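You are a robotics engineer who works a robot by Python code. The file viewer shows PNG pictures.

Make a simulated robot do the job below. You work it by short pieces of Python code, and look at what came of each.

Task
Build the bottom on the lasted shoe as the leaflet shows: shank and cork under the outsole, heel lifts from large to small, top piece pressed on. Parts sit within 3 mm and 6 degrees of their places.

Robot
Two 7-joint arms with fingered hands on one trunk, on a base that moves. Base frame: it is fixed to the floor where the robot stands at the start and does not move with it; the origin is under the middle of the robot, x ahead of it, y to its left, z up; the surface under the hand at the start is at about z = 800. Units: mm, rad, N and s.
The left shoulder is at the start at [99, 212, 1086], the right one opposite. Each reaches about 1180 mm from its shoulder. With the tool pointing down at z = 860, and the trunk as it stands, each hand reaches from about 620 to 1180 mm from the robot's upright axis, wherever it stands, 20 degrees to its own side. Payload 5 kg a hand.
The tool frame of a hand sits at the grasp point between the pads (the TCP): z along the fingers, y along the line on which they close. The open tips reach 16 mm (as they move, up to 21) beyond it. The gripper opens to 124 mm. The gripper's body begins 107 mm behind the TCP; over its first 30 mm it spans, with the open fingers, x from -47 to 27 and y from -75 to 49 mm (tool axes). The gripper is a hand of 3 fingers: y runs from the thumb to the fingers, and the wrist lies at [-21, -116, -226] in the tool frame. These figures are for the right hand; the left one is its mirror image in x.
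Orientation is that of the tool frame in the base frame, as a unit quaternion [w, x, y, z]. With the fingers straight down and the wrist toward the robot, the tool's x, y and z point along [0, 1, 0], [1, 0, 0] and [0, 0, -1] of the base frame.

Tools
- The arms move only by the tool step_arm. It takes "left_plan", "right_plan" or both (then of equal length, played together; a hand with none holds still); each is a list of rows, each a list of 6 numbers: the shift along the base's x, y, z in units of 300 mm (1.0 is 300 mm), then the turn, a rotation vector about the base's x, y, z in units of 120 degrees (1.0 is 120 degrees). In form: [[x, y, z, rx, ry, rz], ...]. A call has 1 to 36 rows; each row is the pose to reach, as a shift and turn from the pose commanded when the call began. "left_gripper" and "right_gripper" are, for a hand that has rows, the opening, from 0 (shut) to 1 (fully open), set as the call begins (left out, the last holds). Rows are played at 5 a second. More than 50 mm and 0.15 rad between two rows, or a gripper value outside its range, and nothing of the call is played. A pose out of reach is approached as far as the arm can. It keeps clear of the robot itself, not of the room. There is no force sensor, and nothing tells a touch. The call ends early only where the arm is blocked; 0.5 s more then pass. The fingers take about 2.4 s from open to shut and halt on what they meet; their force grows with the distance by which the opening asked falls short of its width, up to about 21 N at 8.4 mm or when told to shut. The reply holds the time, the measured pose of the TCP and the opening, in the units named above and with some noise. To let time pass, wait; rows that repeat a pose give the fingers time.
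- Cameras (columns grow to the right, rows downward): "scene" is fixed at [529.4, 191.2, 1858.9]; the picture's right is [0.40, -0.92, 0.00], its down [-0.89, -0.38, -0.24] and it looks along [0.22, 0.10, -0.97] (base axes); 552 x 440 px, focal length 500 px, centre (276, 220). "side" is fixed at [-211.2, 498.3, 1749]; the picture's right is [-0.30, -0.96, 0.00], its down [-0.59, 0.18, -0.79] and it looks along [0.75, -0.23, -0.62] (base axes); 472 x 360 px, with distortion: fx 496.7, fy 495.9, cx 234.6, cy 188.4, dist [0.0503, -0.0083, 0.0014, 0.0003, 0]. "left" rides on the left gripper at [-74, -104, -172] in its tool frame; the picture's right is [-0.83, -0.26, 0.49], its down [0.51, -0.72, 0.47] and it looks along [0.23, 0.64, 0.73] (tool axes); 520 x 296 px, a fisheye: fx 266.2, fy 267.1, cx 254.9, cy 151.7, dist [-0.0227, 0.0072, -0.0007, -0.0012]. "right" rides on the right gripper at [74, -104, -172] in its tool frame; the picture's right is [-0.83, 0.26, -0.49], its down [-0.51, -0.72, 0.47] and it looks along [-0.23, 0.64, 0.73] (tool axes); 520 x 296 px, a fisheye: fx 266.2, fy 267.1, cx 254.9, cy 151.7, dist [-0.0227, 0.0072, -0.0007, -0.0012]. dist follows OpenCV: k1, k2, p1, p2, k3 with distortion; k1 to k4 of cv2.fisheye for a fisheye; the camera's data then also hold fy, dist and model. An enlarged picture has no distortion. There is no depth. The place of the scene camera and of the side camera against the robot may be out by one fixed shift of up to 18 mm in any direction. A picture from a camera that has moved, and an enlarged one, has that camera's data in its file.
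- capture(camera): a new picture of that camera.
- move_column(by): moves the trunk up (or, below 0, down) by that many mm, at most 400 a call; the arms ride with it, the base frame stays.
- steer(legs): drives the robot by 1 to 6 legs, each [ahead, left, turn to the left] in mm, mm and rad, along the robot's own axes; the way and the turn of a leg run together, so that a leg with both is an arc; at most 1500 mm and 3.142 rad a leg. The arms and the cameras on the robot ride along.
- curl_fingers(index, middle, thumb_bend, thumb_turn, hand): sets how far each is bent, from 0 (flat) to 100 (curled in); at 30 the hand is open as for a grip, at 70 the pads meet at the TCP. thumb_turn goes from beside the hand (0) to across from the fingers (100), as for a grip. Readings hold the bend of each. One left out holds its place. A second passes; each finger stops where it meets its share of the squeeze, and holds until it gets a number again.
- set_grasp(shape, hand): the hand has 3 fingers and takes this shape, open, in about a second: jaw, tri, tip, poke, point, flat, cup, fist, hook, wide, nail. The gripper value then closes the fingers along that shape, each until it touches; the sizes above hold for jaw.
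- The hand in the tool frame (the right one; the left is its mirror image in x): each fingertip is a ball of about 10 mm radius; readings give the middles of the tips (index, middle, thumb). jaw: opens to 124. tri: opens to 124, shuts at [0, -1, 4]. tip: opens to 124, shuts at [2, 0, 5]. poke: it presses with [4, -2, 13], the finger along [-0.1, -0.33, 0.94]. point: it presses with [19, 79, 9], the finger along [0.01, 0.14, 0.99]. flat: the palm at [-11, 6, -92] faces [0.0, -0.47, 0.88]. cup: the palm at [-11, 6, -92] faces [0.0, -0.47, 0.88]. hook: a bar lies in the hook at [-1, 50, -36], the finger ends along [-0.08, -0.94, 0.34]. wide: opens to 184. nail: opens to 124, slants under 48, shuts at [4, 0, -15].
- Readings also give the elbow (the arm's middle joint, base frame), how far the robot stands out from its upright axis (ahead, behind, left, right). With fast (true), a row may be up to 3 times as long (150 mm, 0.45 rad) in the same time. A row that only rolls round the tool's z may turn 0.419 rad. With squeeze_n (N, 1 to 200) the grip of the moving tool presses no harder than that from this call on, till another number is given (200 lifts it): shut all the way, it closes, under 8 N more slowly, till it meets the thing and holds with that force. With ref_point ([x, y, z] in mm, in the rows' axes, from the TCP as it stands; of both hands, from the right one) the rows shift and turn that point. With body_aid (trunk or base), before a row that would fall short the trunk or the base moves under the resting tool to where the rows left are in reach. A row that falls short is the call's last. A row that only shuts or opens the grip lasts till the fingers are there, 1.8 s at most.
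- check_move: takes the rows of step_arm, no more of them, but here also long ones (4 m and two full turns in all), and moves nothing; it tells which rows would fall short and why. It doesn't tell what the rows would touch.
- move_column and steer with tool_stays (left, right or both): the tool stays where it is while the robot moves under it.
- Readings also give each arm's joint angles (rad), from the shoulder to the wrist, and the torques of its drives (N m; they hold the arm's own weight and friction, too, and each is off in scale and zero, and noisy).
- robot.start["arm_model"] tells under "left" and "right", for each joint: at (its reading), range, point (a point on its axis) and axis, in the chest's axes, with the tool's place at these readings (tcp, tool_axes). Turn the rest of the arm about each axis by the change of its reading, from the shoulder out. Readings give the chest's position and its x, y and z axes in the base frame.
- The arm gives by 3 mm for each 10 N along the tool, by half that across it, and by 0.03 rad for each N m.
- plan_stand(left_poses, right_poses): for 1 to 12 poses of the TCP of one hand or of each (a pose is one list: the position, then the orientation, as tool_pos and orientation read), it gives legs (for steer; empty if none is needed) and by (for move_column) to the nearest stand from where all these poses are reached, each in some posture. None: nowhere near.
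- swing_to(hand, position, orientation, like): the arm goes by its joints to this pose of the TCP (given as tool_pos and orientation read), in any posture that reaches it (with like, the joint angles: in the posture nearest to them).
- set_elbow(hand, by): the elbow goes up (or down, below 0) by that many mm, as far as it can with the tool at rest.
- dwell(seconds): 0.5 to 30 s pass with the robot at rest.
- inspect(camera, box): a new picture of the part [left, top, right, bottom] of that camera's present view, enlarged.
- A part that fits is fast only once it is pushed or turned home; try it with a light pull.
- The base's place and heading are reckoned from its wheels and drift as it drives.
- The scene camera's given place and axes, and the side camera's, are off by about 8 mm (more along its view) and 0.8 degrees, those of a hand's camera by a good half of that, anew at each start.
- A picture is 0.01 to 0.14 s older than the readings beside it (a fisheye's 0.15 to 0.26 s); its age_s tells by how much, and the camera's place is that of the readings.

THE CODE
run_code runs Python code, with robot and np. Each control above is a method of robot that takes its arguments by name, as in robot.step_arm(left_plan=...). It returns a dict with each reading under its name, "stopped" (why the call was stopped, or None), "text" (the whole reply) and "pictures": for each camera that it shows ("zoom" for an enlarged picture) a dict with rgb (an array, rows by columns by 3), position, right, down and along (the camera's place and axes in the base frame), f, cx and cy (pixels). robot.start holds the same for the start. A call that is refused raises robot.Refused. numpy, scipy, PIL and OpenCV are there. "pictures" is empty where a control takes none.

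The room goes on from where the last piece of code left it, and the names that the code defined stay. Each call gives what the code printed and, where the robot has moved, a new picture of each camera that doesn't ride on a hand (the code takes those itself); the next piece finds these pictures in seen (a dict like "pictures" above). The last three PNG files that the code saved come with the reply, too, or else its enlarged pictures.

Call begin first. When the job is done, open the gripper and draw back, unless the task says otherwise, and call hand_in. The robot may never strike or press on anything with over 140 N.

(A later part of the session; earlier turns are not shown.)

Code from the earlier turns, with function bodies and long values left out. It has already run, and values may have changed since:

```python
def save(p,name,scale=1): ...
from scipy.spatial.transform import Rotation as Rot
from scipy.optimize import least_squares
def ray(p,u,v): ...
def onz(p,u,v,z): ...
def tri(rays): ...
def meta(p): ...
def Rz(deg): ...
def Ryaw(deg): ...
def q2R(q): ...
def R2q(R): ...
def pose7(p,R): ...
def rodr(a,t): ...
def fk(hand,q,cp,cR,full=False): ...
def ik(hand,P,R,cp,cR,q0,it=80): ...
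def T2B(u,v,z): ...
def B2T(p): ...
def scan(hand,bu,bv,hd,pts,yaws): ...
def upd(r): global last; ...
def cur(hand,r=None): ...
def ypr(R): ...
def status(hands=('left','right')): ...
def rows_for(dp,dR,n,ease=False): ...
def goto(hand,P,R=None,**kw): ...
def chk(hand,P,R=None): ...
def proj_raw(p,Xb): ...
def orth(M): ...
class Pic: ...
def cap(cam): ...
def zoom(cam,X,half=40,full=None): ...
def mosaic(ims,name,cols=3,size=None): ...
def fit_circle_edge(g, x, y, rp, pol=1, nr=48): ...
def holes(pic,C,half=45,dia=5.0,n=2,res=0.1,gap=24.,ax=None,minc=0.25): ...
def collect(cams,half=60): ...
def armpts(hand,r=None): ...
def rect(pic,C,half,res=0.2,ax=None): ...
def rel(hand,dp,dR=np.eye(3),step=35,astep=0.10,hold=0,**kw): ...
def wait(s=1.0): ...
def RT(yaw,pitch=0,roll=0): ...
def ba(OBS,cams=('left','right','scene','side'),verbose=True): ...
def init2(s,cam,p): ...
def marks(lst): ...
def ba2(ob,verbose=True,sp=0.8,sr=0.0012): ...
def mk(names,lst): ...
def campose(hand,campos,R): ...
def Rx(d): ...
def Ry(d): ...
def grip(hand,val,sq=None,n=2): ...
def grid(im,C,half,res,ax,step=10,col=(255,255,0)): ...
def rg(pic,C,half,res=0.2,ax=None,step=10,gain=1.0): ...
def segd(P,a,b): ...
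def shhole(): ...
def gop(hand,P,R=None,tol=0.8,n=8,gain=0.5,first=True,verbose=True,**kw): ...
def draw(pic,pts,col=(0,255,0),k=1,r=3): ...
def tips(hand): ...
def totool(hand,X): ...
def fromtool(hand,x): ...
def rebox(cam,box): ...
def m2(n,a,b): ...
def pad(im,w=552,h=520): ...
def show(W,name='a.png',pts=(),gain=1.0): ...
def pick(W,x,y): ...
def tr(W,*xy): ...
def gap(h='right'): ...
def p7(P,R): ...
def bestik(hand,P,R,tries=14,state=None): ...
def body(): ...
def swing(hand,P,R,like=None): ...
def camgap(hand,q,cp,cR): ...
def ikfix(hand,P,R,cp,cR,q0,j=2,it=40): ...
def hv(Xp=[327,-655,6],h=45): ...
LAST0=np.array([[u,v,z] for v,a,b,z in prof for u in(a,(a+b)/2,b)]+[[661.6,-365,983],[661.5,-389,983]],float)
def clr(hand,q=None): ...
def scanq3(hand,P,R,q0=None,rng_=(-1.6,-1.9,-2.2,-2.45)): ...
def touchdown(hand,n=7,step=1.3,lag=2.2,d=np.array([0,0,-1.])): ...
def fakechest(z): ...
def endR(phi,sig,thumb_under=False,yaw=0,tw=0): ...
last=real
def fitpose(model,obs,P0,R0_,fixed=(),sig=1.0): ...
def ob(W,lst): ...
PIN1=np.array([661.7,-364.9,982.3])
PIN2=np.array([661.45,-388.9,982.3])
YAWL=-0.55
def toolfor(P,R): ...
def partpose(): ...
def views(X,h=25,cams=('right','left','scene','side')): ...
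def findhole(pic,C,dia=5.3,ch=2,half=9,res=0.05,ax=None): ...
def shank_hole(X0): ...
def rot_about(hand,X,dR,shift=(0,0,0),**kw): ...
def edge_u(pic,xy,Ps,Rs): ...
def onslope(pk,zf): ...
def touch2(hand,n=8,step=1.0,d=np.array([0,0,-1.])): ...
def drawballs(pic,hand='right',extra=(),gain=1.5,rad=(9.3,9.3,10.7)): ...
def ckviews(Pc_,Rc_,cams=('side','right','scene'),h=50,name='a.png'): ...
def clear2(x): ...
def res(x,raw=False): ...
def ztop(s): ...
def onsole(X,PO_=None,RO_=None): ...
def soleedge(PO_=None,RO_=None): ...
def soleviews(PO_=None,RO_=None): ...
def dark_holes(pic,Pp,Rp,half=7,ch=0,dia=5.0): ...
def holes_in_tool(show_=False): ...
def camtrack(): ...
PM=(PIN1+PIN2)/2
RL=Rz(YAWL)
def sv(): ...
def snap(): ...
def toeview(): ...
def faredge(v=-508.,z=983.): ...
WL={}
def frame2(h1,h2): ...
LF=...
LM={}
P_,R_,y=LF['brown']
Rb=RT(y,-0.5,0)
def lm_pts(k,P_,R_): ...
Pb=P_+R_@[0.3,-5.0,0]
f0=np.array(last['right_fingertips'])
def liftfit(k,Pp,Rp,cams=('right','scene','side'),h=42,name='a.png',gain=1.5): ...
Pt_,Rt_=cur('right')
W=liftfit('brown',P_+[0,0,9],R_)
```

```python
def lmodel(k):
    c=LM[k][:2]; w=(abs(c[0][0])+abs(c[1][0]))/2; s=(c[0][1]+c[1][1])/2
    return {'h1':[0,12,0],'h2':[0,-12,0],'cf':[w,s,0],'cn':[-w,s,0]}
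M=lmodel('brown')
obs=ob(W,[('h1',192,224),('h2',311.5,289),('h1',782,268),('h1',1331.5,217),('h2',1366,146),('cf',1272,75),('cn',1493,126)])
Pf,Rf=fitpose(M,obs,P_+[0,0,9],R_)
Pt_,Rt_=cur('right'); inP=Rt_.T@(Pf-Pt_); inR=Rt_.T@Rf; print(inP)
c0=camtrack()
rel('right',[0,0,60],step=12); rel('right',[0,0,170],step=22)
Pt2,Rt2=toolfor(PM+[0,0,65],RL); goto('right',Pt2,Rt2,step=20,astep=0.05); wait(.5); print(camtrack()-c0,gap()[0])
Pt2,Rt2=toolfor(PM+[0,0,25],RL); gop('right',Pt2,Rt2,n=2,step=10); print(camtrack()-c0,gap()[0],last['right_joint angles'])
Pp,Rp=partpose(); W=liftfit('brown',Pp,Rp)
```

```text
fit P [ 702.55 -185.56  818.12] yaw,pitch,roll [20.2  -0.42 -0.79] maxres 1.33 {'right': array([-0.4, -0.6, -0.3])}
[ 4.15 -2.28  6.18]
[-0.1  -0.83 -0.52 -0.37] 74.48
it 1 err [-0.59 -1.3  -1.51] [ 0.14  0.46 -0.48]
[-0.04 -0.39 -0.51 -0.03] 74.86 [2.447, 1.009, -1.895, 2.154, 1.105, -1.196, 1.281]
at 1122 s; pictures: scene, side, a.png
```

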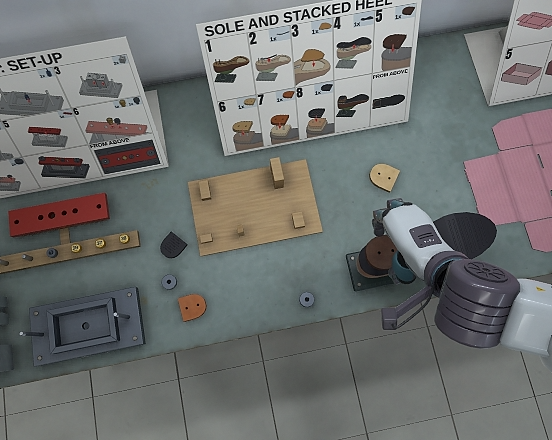

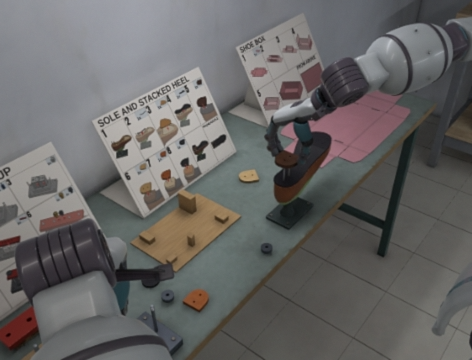

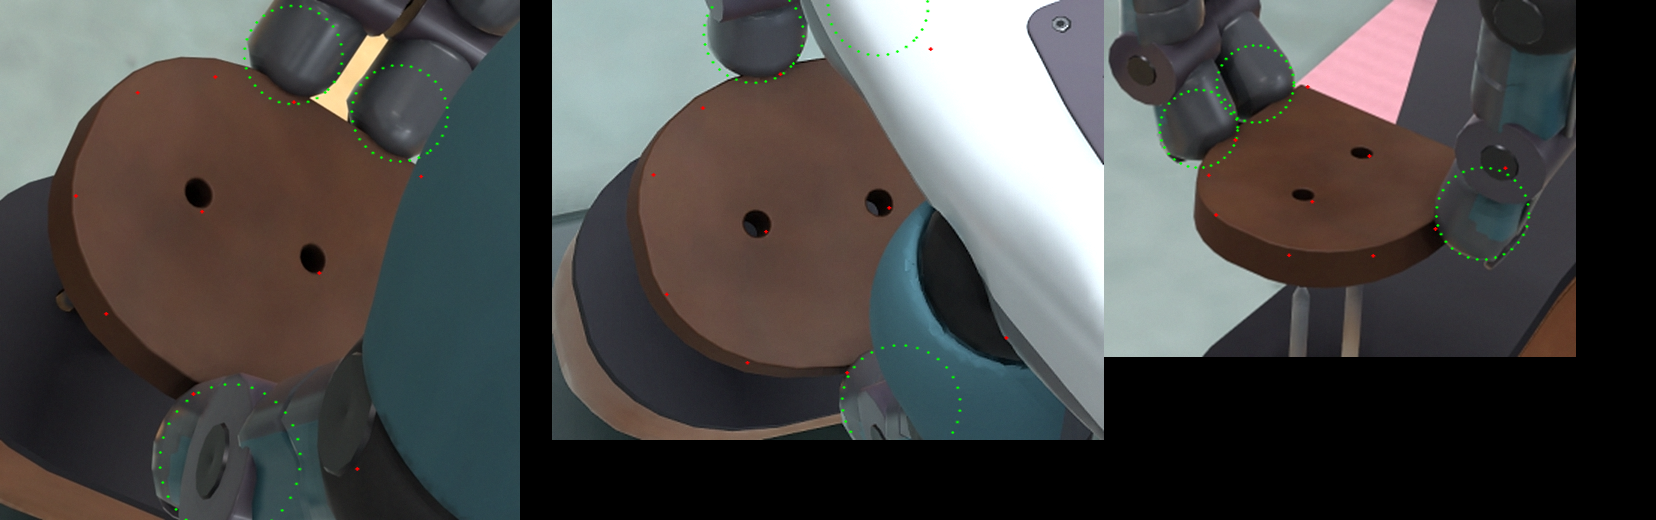

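```python
def meas_holes(Pp,Rp,verbose=True,h=30,dia=5.0,half=8):
    W=views(Pp,h,('scene','side')); out=[]
    for s in (12,-12):
        C=Pp+Rp@[0,s,0]; o=[]
        for c in W:
            uv,d,e=findhole(W[c],C,dia=dia,ch=0,half=half+2); o.append((W[c],uv[0],uv[1],d,e))
        X,er=marks([x[:3] for x in o]); out.append(X)
        if verbose: print('  hole',X,np.round(er,2),[(round(x[3],1),round(x[4],2)) for x in o])
    return out,W
def update_from_holes(hs):
    global inP,inR
    Pp,Rp=partpose(); d=hs[0]-hs[1]; y=np.degrees(np.arctan2(d[1],d[0]))-90
    e=Rot.from_matrix(Rp).as_euler('ZYX',degrees=True); roll=np.degrees(np.arcsin(d[2]/np.linalg.norm(d)))
    Rf=Rot.from_euler('ZYX',[y,e[1],0.5*(e[2]+roll)],degrees=True).as_matrix(); Pf=(hs[0]+hs[1])/2
    Pt_,Rt_=cur('right'); inP=Rt_.T@(Pf-Pt_); inR=Rt_.T@Rf
    print('part',Pf-PM,'yaw %.2f roll %.2f (model %.2f)'%(y-YAWL,roll,e[2])); return Pf,Rf
def servo(dz,n=4,tol=0.35,yawtol=0.7):
    for i in range(n):
        hs,W=meas_holes(*partpose()); Pf,Rf=update_from_holes(hs)
        err=PM+[0,0,dz]-Pf; ey=YAWL-Rot.from_matrix(Rf).as_euler('ZYX',degrees=True)[0]
        if np.abs(err[:2]).max()<tol and abs(err[2])<1.2 and abs(ey)<yawtol: return True,W
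        if i==n-1: break
        g=1.0 if np.abs(err[:2]).max()>1.2 else 0.8
        rot_about('right',Pf,Rz(ey*0.8),shift=err*[g,g,0.9],step=3,hold=1); wait(.6)
    return False,W
ok,W=servo(15,n=5); print(ok)
show(W,gain=1.5,pts=[PIN1+[0,0,15],PIN2+[0,0,15]])
```

```text
hole [ 662.66 -364.25 1008.32] [0.05 0.05] [(np.float64(5.3), 0.01), (np.float64(4.9), 0.12)]
  hole [ 661.83 -388.2  1007.34] [0.04 0.04] [(np.float64(5.3), 0.04), (np.float64(4.9), 0.08)]
part [ 0.67  0.67 25.53] yaw -1.43 roll 2.36 (model 0.14)
  hole [ 662.22 -364.38  998.26] [0.02 0.02] [(np.float64(5.3), 0.02), (np.float64(4.9), 0.13)]
  hole [ 662.   -388.24  997.34] [0.01 0.01] [(np.float64(5.3), 0.04), (np.float64(4.9), 0.08)]
part [ 0.54  0.59 15.5 ] yaw 0.04 roll 2.20 (model 1.25)
  hole [ 661.14 -365.53  997.6 ] [0.01 0.01] [(np.float64(5.3), 0.03), (np.float64(5.1), 0.05)]
  hole [ 660.48 -389.4   997.77] [0.01 0.01] [(np.float64(5.4), 0.02), (np.float64(5.1), 0.05)]
part [-0.77 -0.57 15.38] yaw -1.05 roll -0.40 (model 1.72)
  hole [ 662.02 -365.7   997.47] [0.03 0.03] [(np.float64(5.3), 0.04), (np.float64(5.1), 0.05)]
  hole [ 661.55 -389.57  997.67] [0. 0.] [(np.float64(5.4), 0.03), (np.float64(5.1), 0.08)]
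part [ 0.21 -0.73 15.27] yaw -0.58 roll -0.48 (model 0.57)
  hole [ 660.88 -364.86  997.6 ] [0.03 0.03] [(np.float64(5.3), 0.04), (np.float64(5.0), 0.07)]
  hole [ 661.28 -388.7   997.28] [0.04 0.04] [(np.float64(5.4), 0.03), (np.float64(5.0), 0.1)]
part [-0.5   0.12 15.14] yaw 1.50 roll 0.79 (model 0.04)
False
at 1127 s; pictures: scene, side, a.png
```

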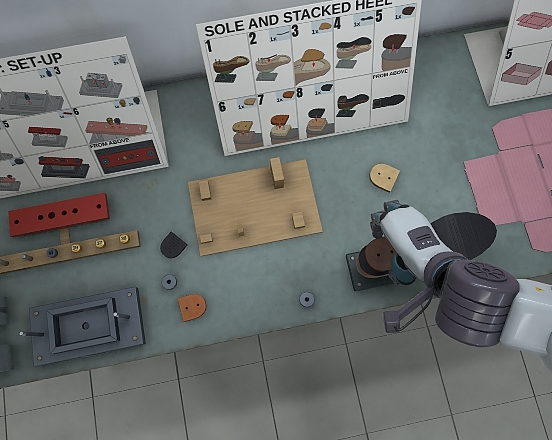

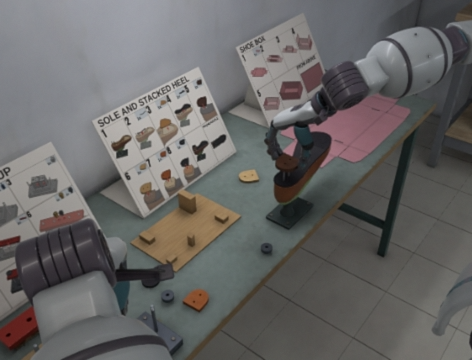

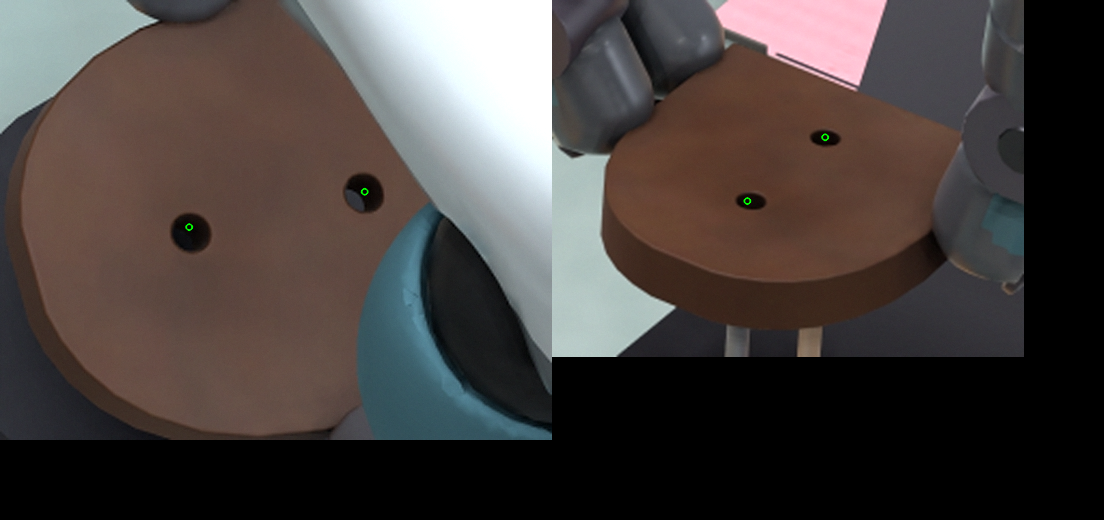

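```python
rel('right',[0.4,0,-2],hold=1); rel('right',[0,0,-15],step=1.5,hold=1); wait(.6); print(gap())
Pp,Rp=partpose(); print(Pp-PM); W=liftfit('brown',Pp,Rp)
```

```text
(75.1, [[7.7, 35.3, 5.2], [-15.1, 36.4, 4.3], [-0.7, -39.3, 3.1]], [54.0, 53.0, 53.0, 100.0])
[-0.15 -0.96 -0.65]
at 1131 s; pictures: scene, side, a.png
```

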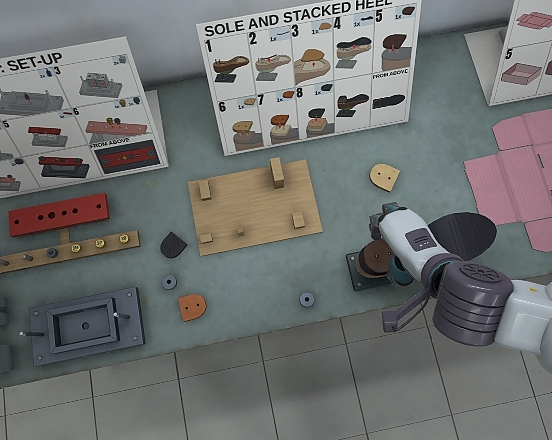

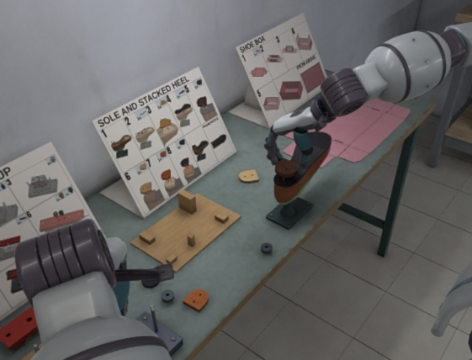

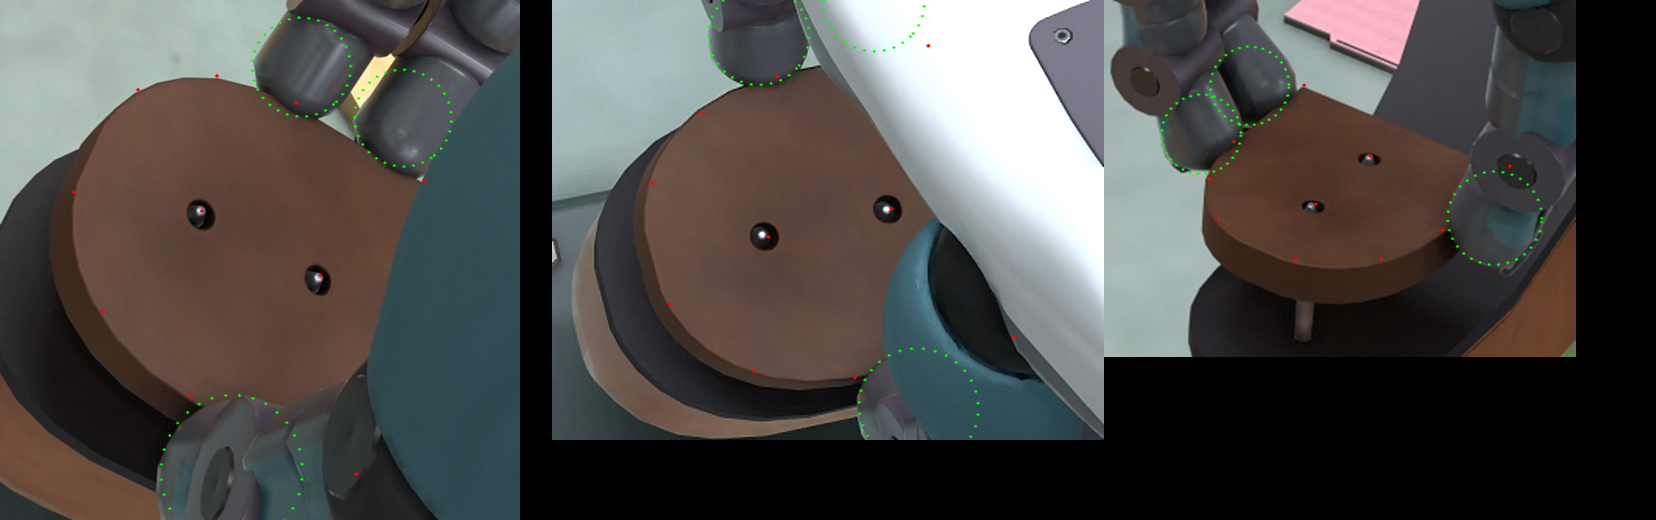

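```python
rel('right',[0,0,-12],step=2,hold=1); wait(.4); print(gap(),partpose()[0]-PM)
rel('right',[0,0,-12],step=2,hold=1); wait(.6); print(gap())
Pp,Rp=partpose(); print(Pp-PM,Pp); W=liftfit('brown',Pp,Rp)
```

```text
Traceback (most recent call last):
  File "code165", line 1, in <module>
    rel('right',[0,0,-12],step=2,hold=1); wait(.4); print(gap(),partpose()[0]-PM)
                                          ~~~~^^^^
  File "code17", line 17, in wait
    def wait(s=1.0): return upd(robot.dwell(seconds=s))
                                ~~~~~~~~~~~^^^^^^^^^^^
Refused: 0.4 is not a number from 0.5 to 30
at 1132 s; pictures: scene, side
```

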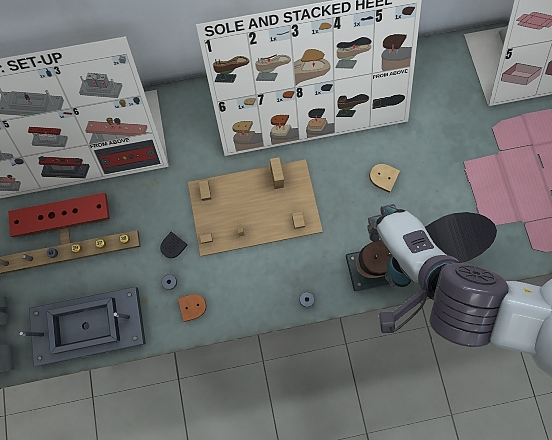

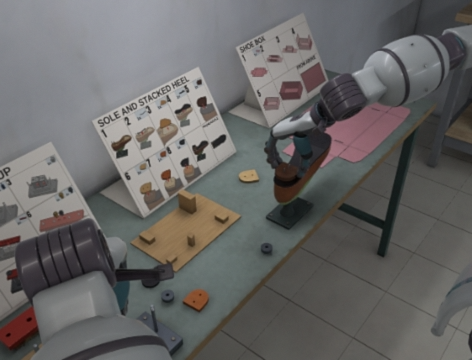

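```python
wait(.5); print(gap(),partpose()[0]-PM)
rel('right',[0,0,-12],step=2,hold=1); wait(.6); print(gap())
Pp,Rp=partpose(); print(Pp-PM,Pp); W=liftfit('brown',Pp,Rp)
```

```text
(74.46, [[9.3, 35.3, 5.1], [-15.1, 36.4, 4.3], [0.3, -38.6, 3.6]], [53.0, 53.0, 53.0, 100.0]) [  0.08  -0.28 -12.86]
(76.13, [[8.9, 36.5, 4.9], [-15.1, 36.4, 4.3], [0.9, -39.2, 3.5]], [53.0, 53.0, 53.0, 100.0])
[ -1.03  -0.12 -24.66] [ 660.55 -377.02  957.64]
at 1135 s; pictures: scene, side, a.png
```

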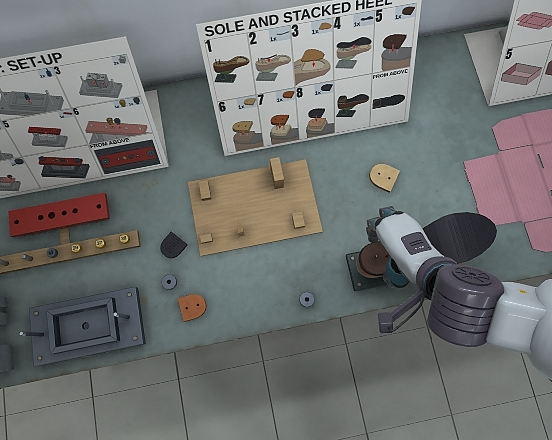

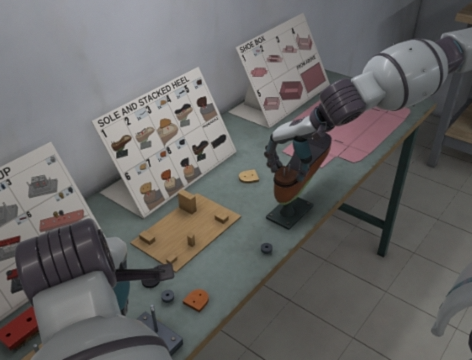

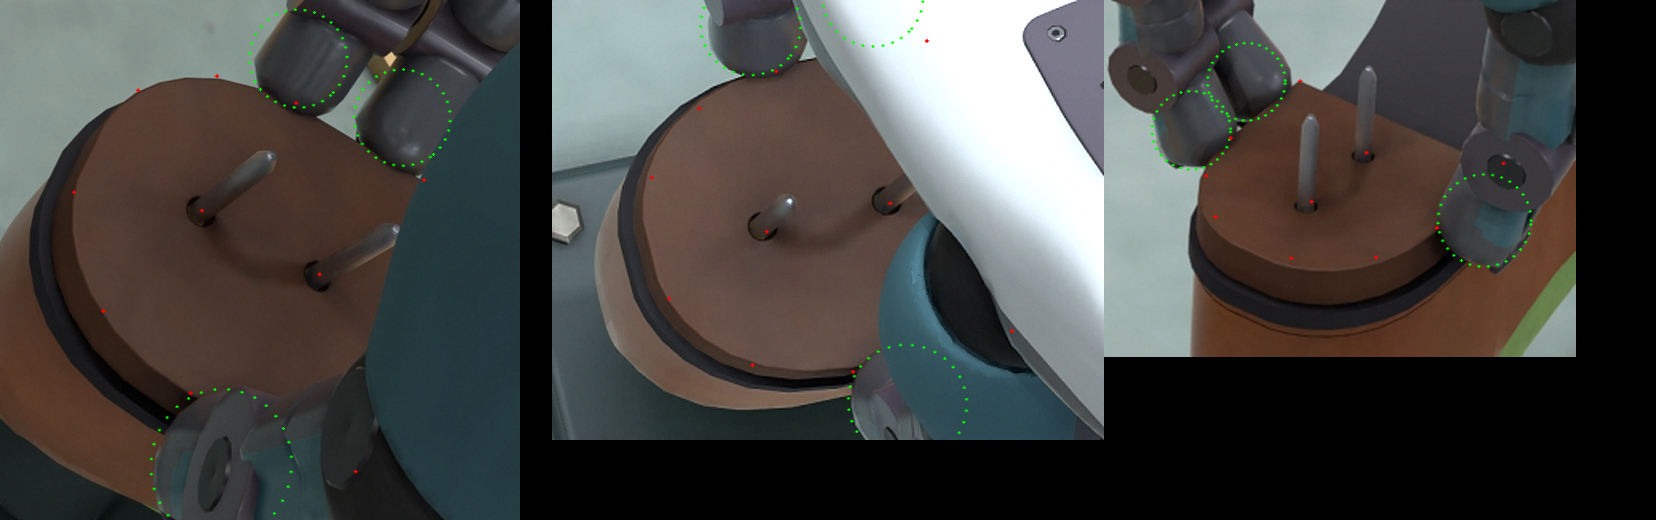

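```python
grip('right',0.57,n=5); wait(.5)
rel('right',[0,0,50],step=10); rel('right',[0,0,50],step=25)
goto('right',[800,-470,1080],RT(-20)); wait(.5)
W=views(PM+[0,0,-27],45,cams=('scene','side','right')); show(W,gain=1.5,pts=lm_pts('brown',np.r_[PM[:2],955],RL))
P_,R_,y=LF['tan']
Rb=RT(y,0,0); Pb=P_+R_@[0.8,-5.0,0]; Pb[2]=816.0
print(last['right_joint angles'])
scanq3('right',Pb,Rb,rng_=(-1.6,-1.9,-2.1,-2.3,-2.5))
```

```text
[2.506, 0.894, -1.89, 1.749, 1.21, -1.286, 1.251]
True [ 1.9   0.76 -1.6   1.54  0.77 -1.36  1.58] elbow [ 412. -698. 1121.] {'fore': 2, 'drum': 15, 'hand': 25, 'cam': 60} 110
True [ 2.1   0.74 -1.9   1.54  0.9  -1.25  1.69] elbow [ 426. -690. 1184.] {'fore': 18, 'drum': 15, 'hand': 25, 'cam': 60} 110
True [ 2.23  0.69 -2.1   1.54  0.98 -1.15  1.76] elbow [ 436. -675. 1227.] {'fore': 30, 'drum': 15, 'hand': 25, 'cam': 60} 110
True [ 2.34  0.62 -2.3   1.54  1.07 -1.05  1.83] elbow [ 447. -652. 1270.] {'fore': 37, 'drum': 15, 'hand': 25, 'cam': 60} 110
True [ 2.45  0.53 -2.5   1.54  1.16 -0.92  1.91] elbow [ 457. -617. 1313.] {'fore': 40, 'drum': 15, 'hand': 25, 'cam': 60} 110
at 1142 s; pictures: scene, side, a.png
```

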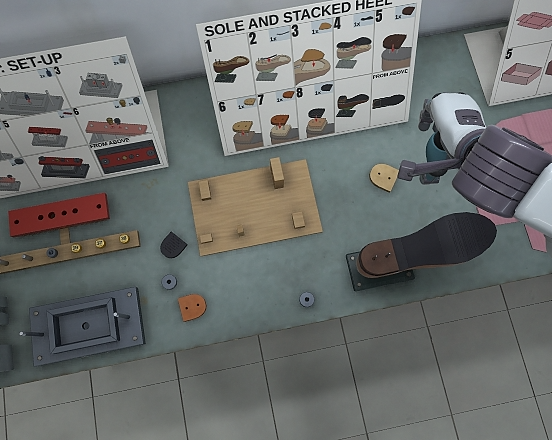

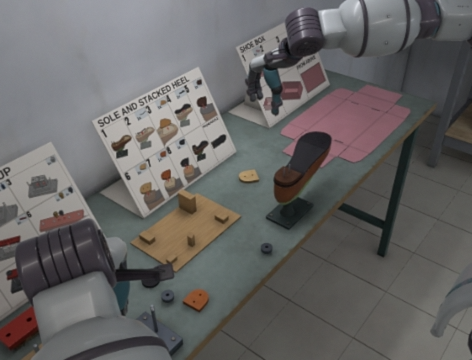

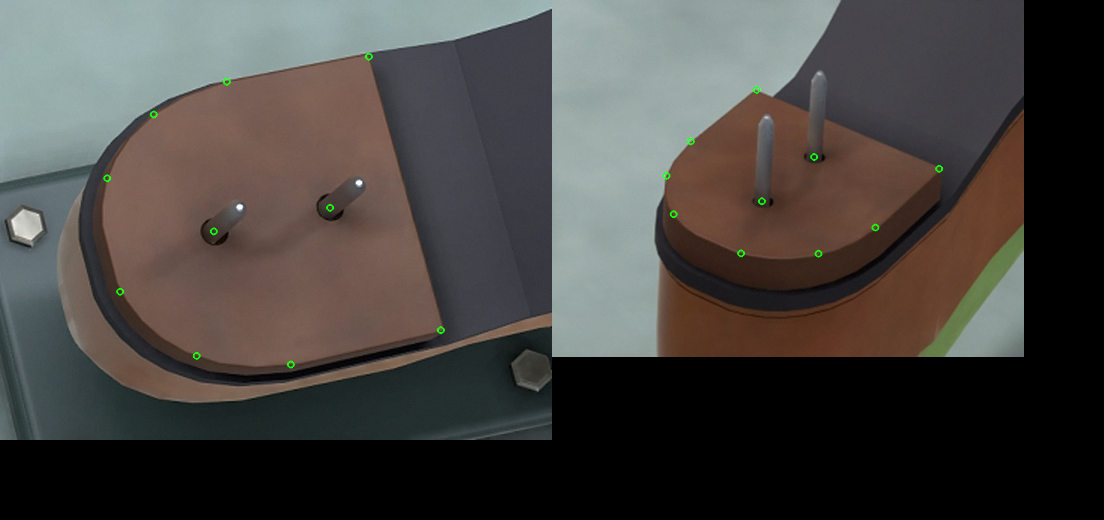

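```python
br=np.array(lm_pts('brown',np.r_[PM[:2],955],RL))
LASTPTS=np.vstack([LAST0,LAST0+[0,0,6],br])
goto('right',Pb+[0,0,150],Rb,right_gripper=0.5)
upd(robot.set_elbow(hand='right',by=70)); print(last['right_joint angles'],clr('right'))
goto('right',Pb+[0,0,60],Rb,step=20); print(last['right_joint angles'],clr('right'))
gop('right',Pb+[0,0,25],Rb,n=2,step=10); print(last['right_joint angles'],clr('right'),gap())
W=views(P_,55,cams=('right','scene','side'))
ims=[pad(drawballs(p,gain=1.3,extra=lm_pts('tan',P_,R_))) for p in W.values()]
ims.append(pad(zoom('side',[720,-440,1000],150).rgb)); ims.append(pad(zoom('scene',[720,-440,1000],150).rgb))
mosaic(ims,'a.png',3)
print([(R_.T@(t-P_)).round(1) for t in tips('right')])
```

```text
[2.545, 0.661, -2.272, 1.595, 1.236, -1.155, 1.686] {'fore': 162, 'drum': 122, 'hand': 112, 'cam': 167}
[2.347, 0.693, -2.159, 1.573, 1.072, -1.166, 1.735] {'fore': 84, 'drum': 46, 'hand': 54, 'cam': 91}
it 1 err [-0.23  0.62 -0.6 ] [ 0.02 -0.11  0.02]
[2.285, 0.684, -2.15, 1.552, 1.026, -1.143, 1.765] {'fore': 55, 'drum': 25, 'hand': 35, 'cam': 70} (83.32, [[8.3, 40.5, 4.7], [-15.2, 39.8, 4.9], [0.0, -42.4, 3.9]], [50.0, 50.0, 50.0, 100.0])
[array([40.7,  3.7, 25.1]), array([ 40. , -19.8,  24.8]), array([-42.2,  -4.7,  25.7])]
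at 1149 s; pictures: scene, side, a.png
```

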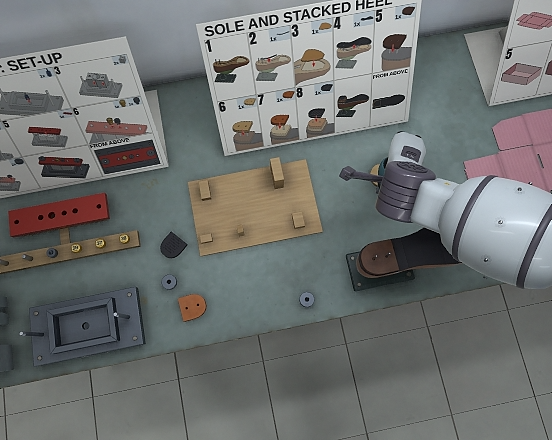

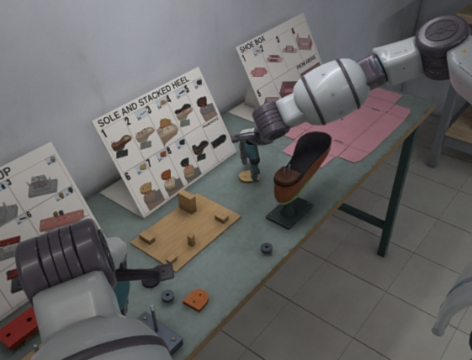

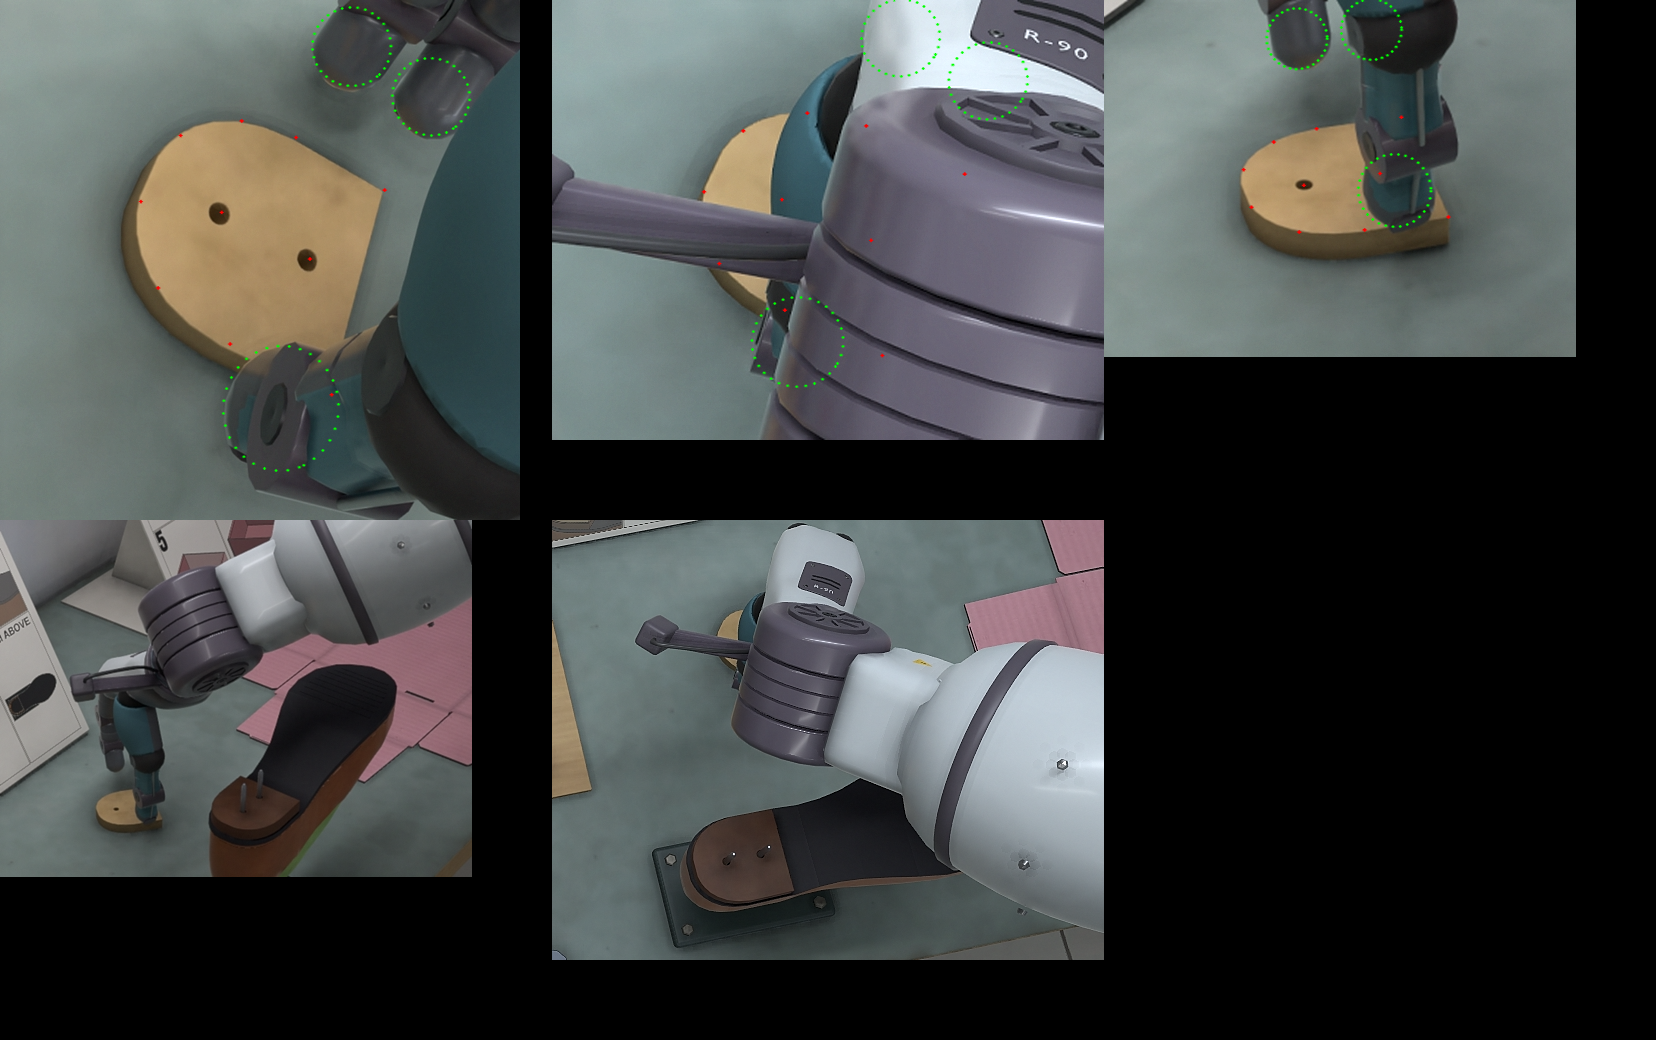

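```python
gop('right',Pb+[0,0,4],Rb,n=3,step=5,tol=0.7); print(clr('right'))
for i in range(8):
    if cur('right')[0][2]<815.7: break
    if touch2('right',n=1,step=0.9): break
W=views(P_,50,cams=('right','side'))
ims=[pad(drawballs(p,gain=1.3,extra=lm_pts('tan',P_,R_))) for p in W.values()]
ims.append(pad(zoom('side',[700,-500,1000],120).rgb))
mosaic(ims,'a.png',3)
print([(R_.T@(t-P_)).round(1) for t in tips('right')],clr('right'))
```

```text
it 2 err [ 0.06 -0.19 -0.5 ] [0.   0.   0.02]
{'fore': 37, 'drum': 17, 'hand': 27, 'cam': 62}
0 [ 849.23 -472.4   819.6 ] [0. 0. 0.] [48.27 -1.   -0.17]
0 [ 851.04 -469.4   818.8 ] [0. 0. 0.] [49.46 -1.11 -0.18]
0 [ 849.24 -470.96  819.8 ] [0. 0. 0.] [47.37 -1.04 -0.25]
0 [ 850.54 -471.72  816.6 ] [0. 0. 0.] [49.08 -1.1  -0.44]
0 [ 850.18 -471.36  816.9 ] [0. 0. 0.] [47.89 -1.04 -0.29]
0 [ 850.3  -471.19  815.4 ] [0.5 0.  0. ] [45.13 -0.97 -0.05]
[array([42.1,  4.6, -0.3]), array([ 40.9, -18.7,  -0.2]), array([-41.3,  -3.5,   0.7])] {'fore': 34, 'drum': 17, 'hand': 27, 'cam': 62}
at 1161 s; pictures: scene, side, a.png
```

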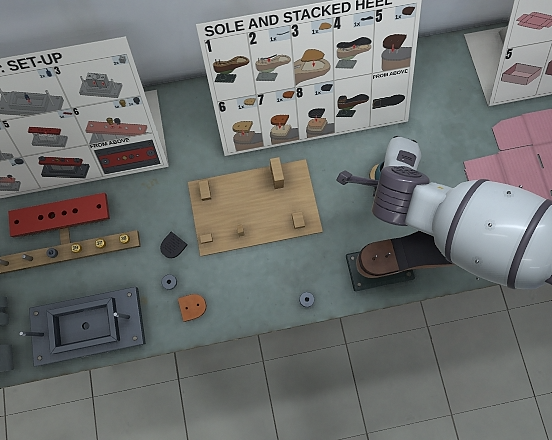

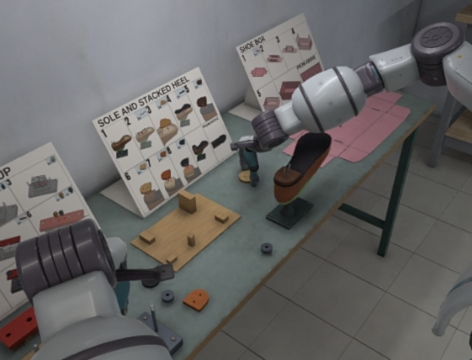

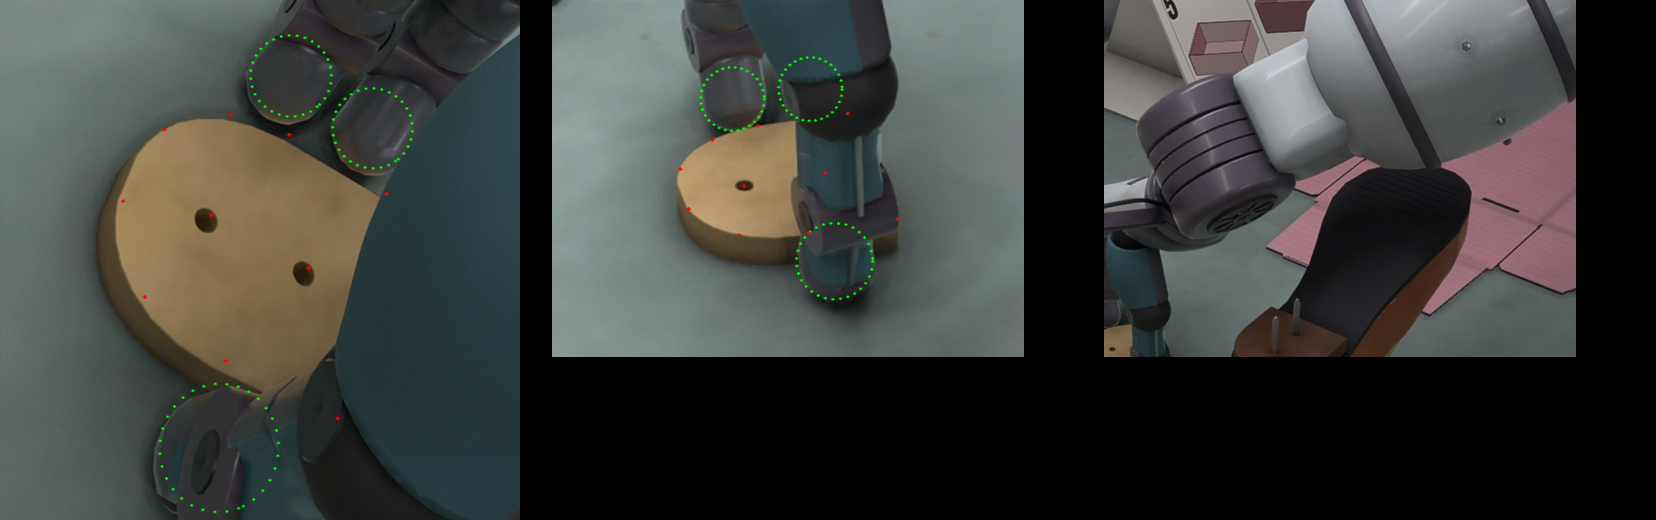

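```python
grip('right',0.0,sq=8,n=8); wait(.8); print(gap(),cur('right')[0])
rel('right',[0,0,9],step=2,hold=1); wait(.6); print(gap())
Pt_,Rt_=cur('right'); inP=Rt_.T@(P_+[0,0,8]-Pt_); inR=Rt_.T@R_
for i in range(3): print(camtrack()); wait(2)
W=liftfit('tan',P_+[0,0,8],R_,cams=('right','side'))
```

```text
(70.49, [[9.4, 32.7, 5.0], [-15.9, 33.2, 4.7], [-0.1, -37.1, 2.5]], [55.0, 55.0, 54.0, 100.0]) [ 850.3  -471.19  815.3 ]
(70.48, [[9.4, 32.7, 5.0], [-15.7, 32.3, 4.6], [-0.2, -37.1, 3.2]], [55.0, 56.0, 54.0, 100.0])
[-11.97  44.73   7.95  55.68]
[-11.98  44.77   7.96  55.7 ]
[-11.98  44.78   7.96  55.71]
at 1172 s; pictures: scene, side, a.png
```

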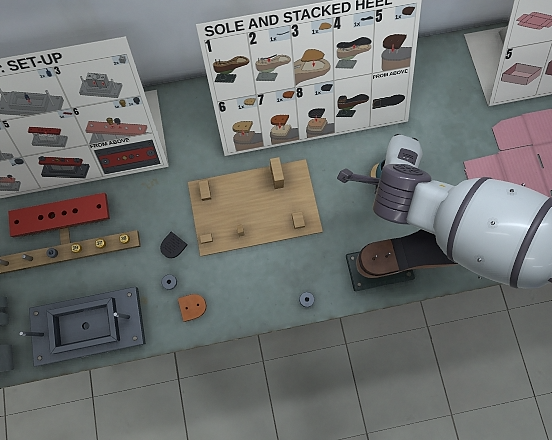

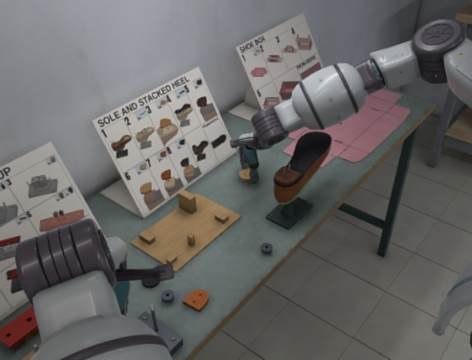

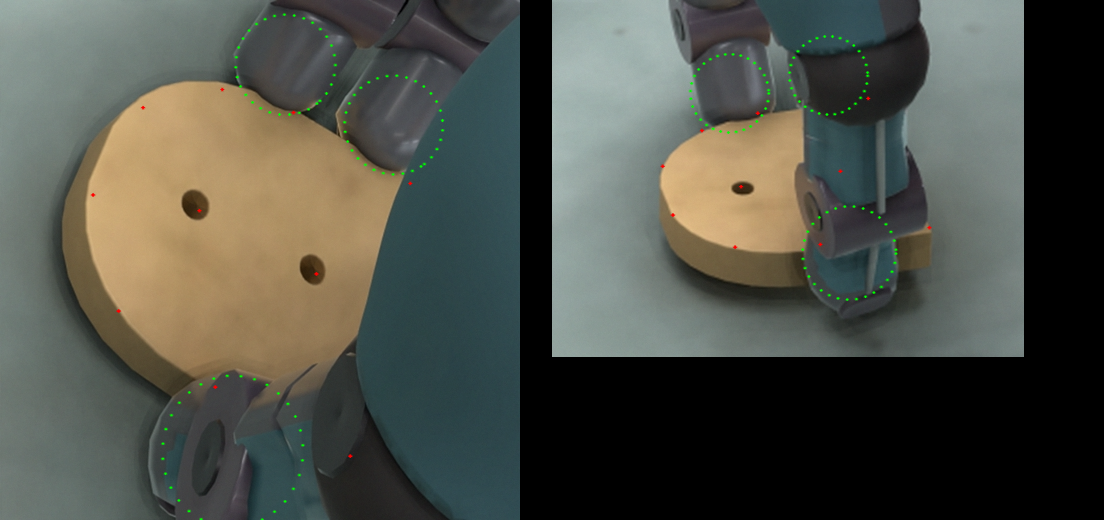

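```python
c0=camtrack()
rel('right',[0,0,60],step=12); rel('right',[0,0,170],step=22); print(camtrack()-c0,gap()[0])
Pt2,Rt2=toolfor(PM+[0,0,65],RL); goto('right',Pt2,Rt2,step=20,astep=0.05); wait(.5); print(camtrack()-c0,gap()[0])
Pt2,Rt2=toolfor(PM+[0,0,26],RL); gop('right',Pt2,Rt2,n=2,step=10); print(camtrack()-c0,gap()[0],last['right_joint angles'])
Pp,Rp=partpose(); W=liftfit('tan',Pp,Rp,gain=1.1)
```

```text
[-0.59 -0.95 -0.83 -0.39] 69.77
[-0.31 -0.63 -0.53 -0.42] 69.96
it 1 err [0.36 0.19 0.3 ] [-0.05  0.1   0.08]
[-0.44 -0.77 -0.68 -0.4 ] 69.81 [2.524, 0.984, -1.981, 2.155, 1.112, -1.164, 1.295]
at 1182 s; pictures: scene, side, a.png
```

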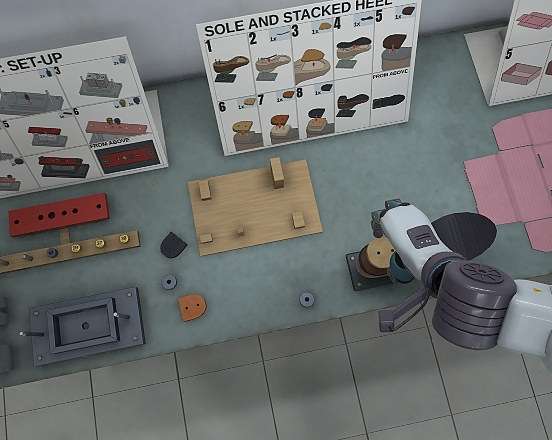

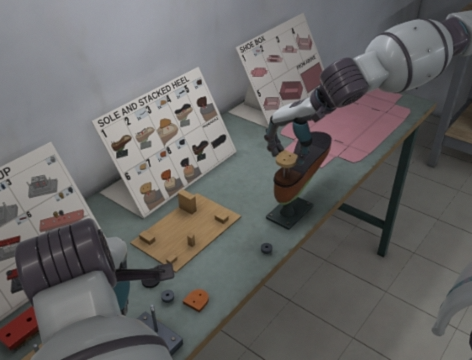

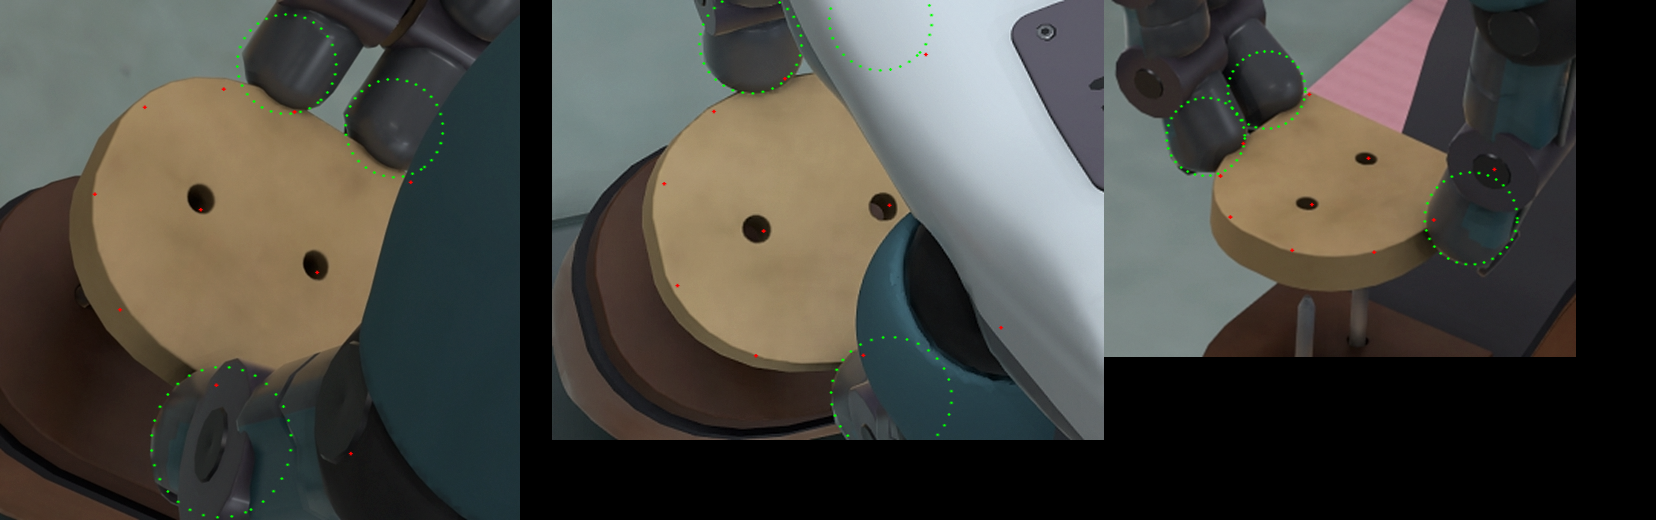

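```python
from scipy.ndimage import map_coordinates
def radial_outline(pic,P_,R_,ch=0,rmax=45,n=90,r0=18):
    out=[]
    g_=pic.rgb[...,ch].astype(float)
    for a in np.arange(n)*2*np.pi/n:
        rs=np.arange(r0,rmax,0.1); uv=np.array([pic.proj(P_+R_@[r*np.cos(a),r*np.sin(a),0]) for r in rs[::10]])-.5
        uv=np.c_[np.interp(rs,rs[::10],uv[:,0]),np.interp(rs,rs[::10],uv[:,1])]
        g=map_coordinates(g_,[uv[:,1],uv[:,0]],order=1); top=np.median(g[:20]); i=np.argmax(g<0.85*top)
        out.append([rs[i]*np.cos(a),rs[i]*np.sin(a)])
    return np.array(out)
OUT={k:radial_outline(WL[k+'_sc'],LF[k][0],LF[k][1]) for k in ('tan','orange')}
def polydist(q,poly):
    a=poly; b=np.roll(poly,-1,0); d=b-a; t=np.clip(((q-a)*d).sum(1)/(d*d).sum(1),0,1); e=np.linalg.norm(a+t[:,None]*d-q,axis=1); i=e.argmin()
    return e[i]*np.sign(d[i,1]*(q-a[i])[0]-d[i,0]*(q-a[i])[1])
def fitoutline(poly,edge,obs,model,P0,R0_):
    def res(x):
        R=Rot.from_rotvec(x[3:6]).as_matrix()@R0_; out=[]
        for p,u,v in edge:
            o,d=p.ray(u,v); t=((x[:3]-o)@R[:,2])/(d@R[:,2]); q=(R.T@(o+t*d-x[:3]))[:2]; out.append(polydist(q,poly))
        for n,(p,u,v) in obs:
            X=x[:3]+R@np.array(model[n],float); o,Rc_=p.pose(); out+=list(2*(p.proj(X)-[u,v])*((X-o)@Rc_[:,2])/p.f)
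        return np.array(out)
    s=least_squares(res,np.r_[P0,0,0,0],x_scale=[1,1,1,.02,.02,.02]); R=Rot.from_rotvec(s.x[3:6]).as_matrix()@R0_
    print('fit',s.x[:3],Rot.from_matrix(R).as_euler('ZYX',degrees=True),'res',s.fun.round(1)); return s.x[:3],R
M=lmodel('tan')
edge=[pick(W,*p) for p in [(1217,176),(1214,190),(1235,226),(1280,249),(1330,256),(1380,249),(1420,230),(1312,95),(1400,132),(1446,153),(1232,157)]]
obs=ob(W,[('h1',756.5,228.5),('h2',882.5,206.5),('h1',1307,203),('h2',1365.5,158)])
Pf,Rf=fitoutline(OUT['tan'],edge,obs,M,Pp,Rp)
show(W,pts=[Pf+Rf@np.r_[q,0] for q in OUT['tan'][::2]])
```

```text
fit [ 662.07 -375.45 1009.12] [-2.04 -0.06 -0.38] res [-0.1  0.  -0.   0.2  0.   0.1  0.1  0.1  0.1 -0.3 -0.9 -0.1  0.2  0.3  0.  -0.1  0.6  0.2  0.2]
at 1182 s; pictures: a.png
```

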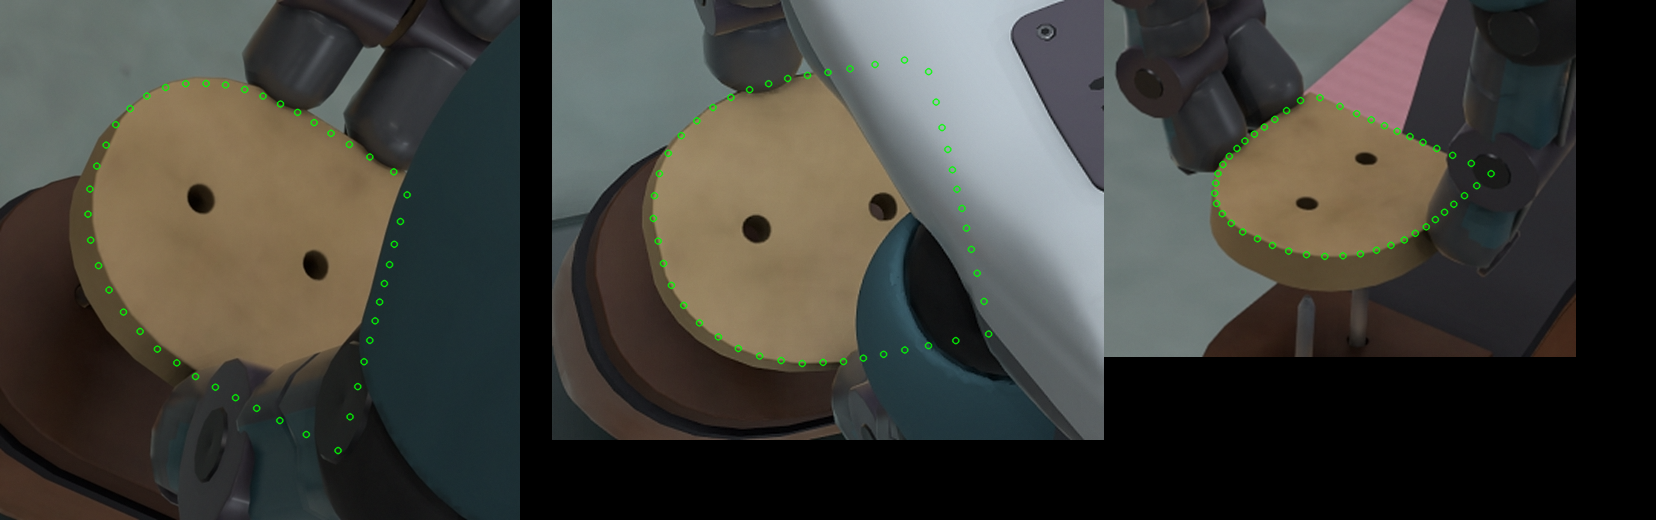

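```python
Pt_,Rt_=cur('right'); inP=Rt_.T@(Pf-Pt_); inR=Rt_.T@Rf
ok,W=servo(14.5,n=5,tol=0.55,yawtol=1.2); print(ok)
show(W,gain=1.1,pts=[PIN1+[0,0,14.5],PIN2+[0,0,14.5]])
```

```text
hole [ 662.54 -363.29 1009.55] [0.03 0.03] [(np.float64(5.2), 0.01), (np.float64(5.1), 0.05)]
  hole [ 661.66 -387.19 1009.49] [0.02 0.02] [(np.float64(5.2), 0.04), (np.float64(5.1), 0.07)]
part [ 0.52  1.66 27.22] yaw -1.55 roll 0.14 (model -0.38)
  hole [ 661.06 -364.71  998.44] [0.03 0.03] [(np.float64(5.2), 0.03), (np.float64(5.1), 0.07)]
  hole [ 660.64 -388.61  998.34] [0.03 0.03] [(np.float64(5.2), 0.04), (np.float64(5.1), 0.06)]
part [-0.72  0.24 16.09] yaw -0.46 roll 0.26 (model -0.00)
  hole [ 661.96 -365.06  997.03] [0.04 0.04] [(np.float64(5.2), 0.03), (np.float64(5.1), 0.06)]
  hole [ 661.74 -389.01  996.85] [0.03 0.03] [(np.float64(5.2), 0.03), (np.float64(5.1), 0.07)]
part [ 0.27 -0.14 14.64] yaw 0.03 roll 0.44 (model 0.07)
True
at 1185 s; pictures: scene, side, a.png
```

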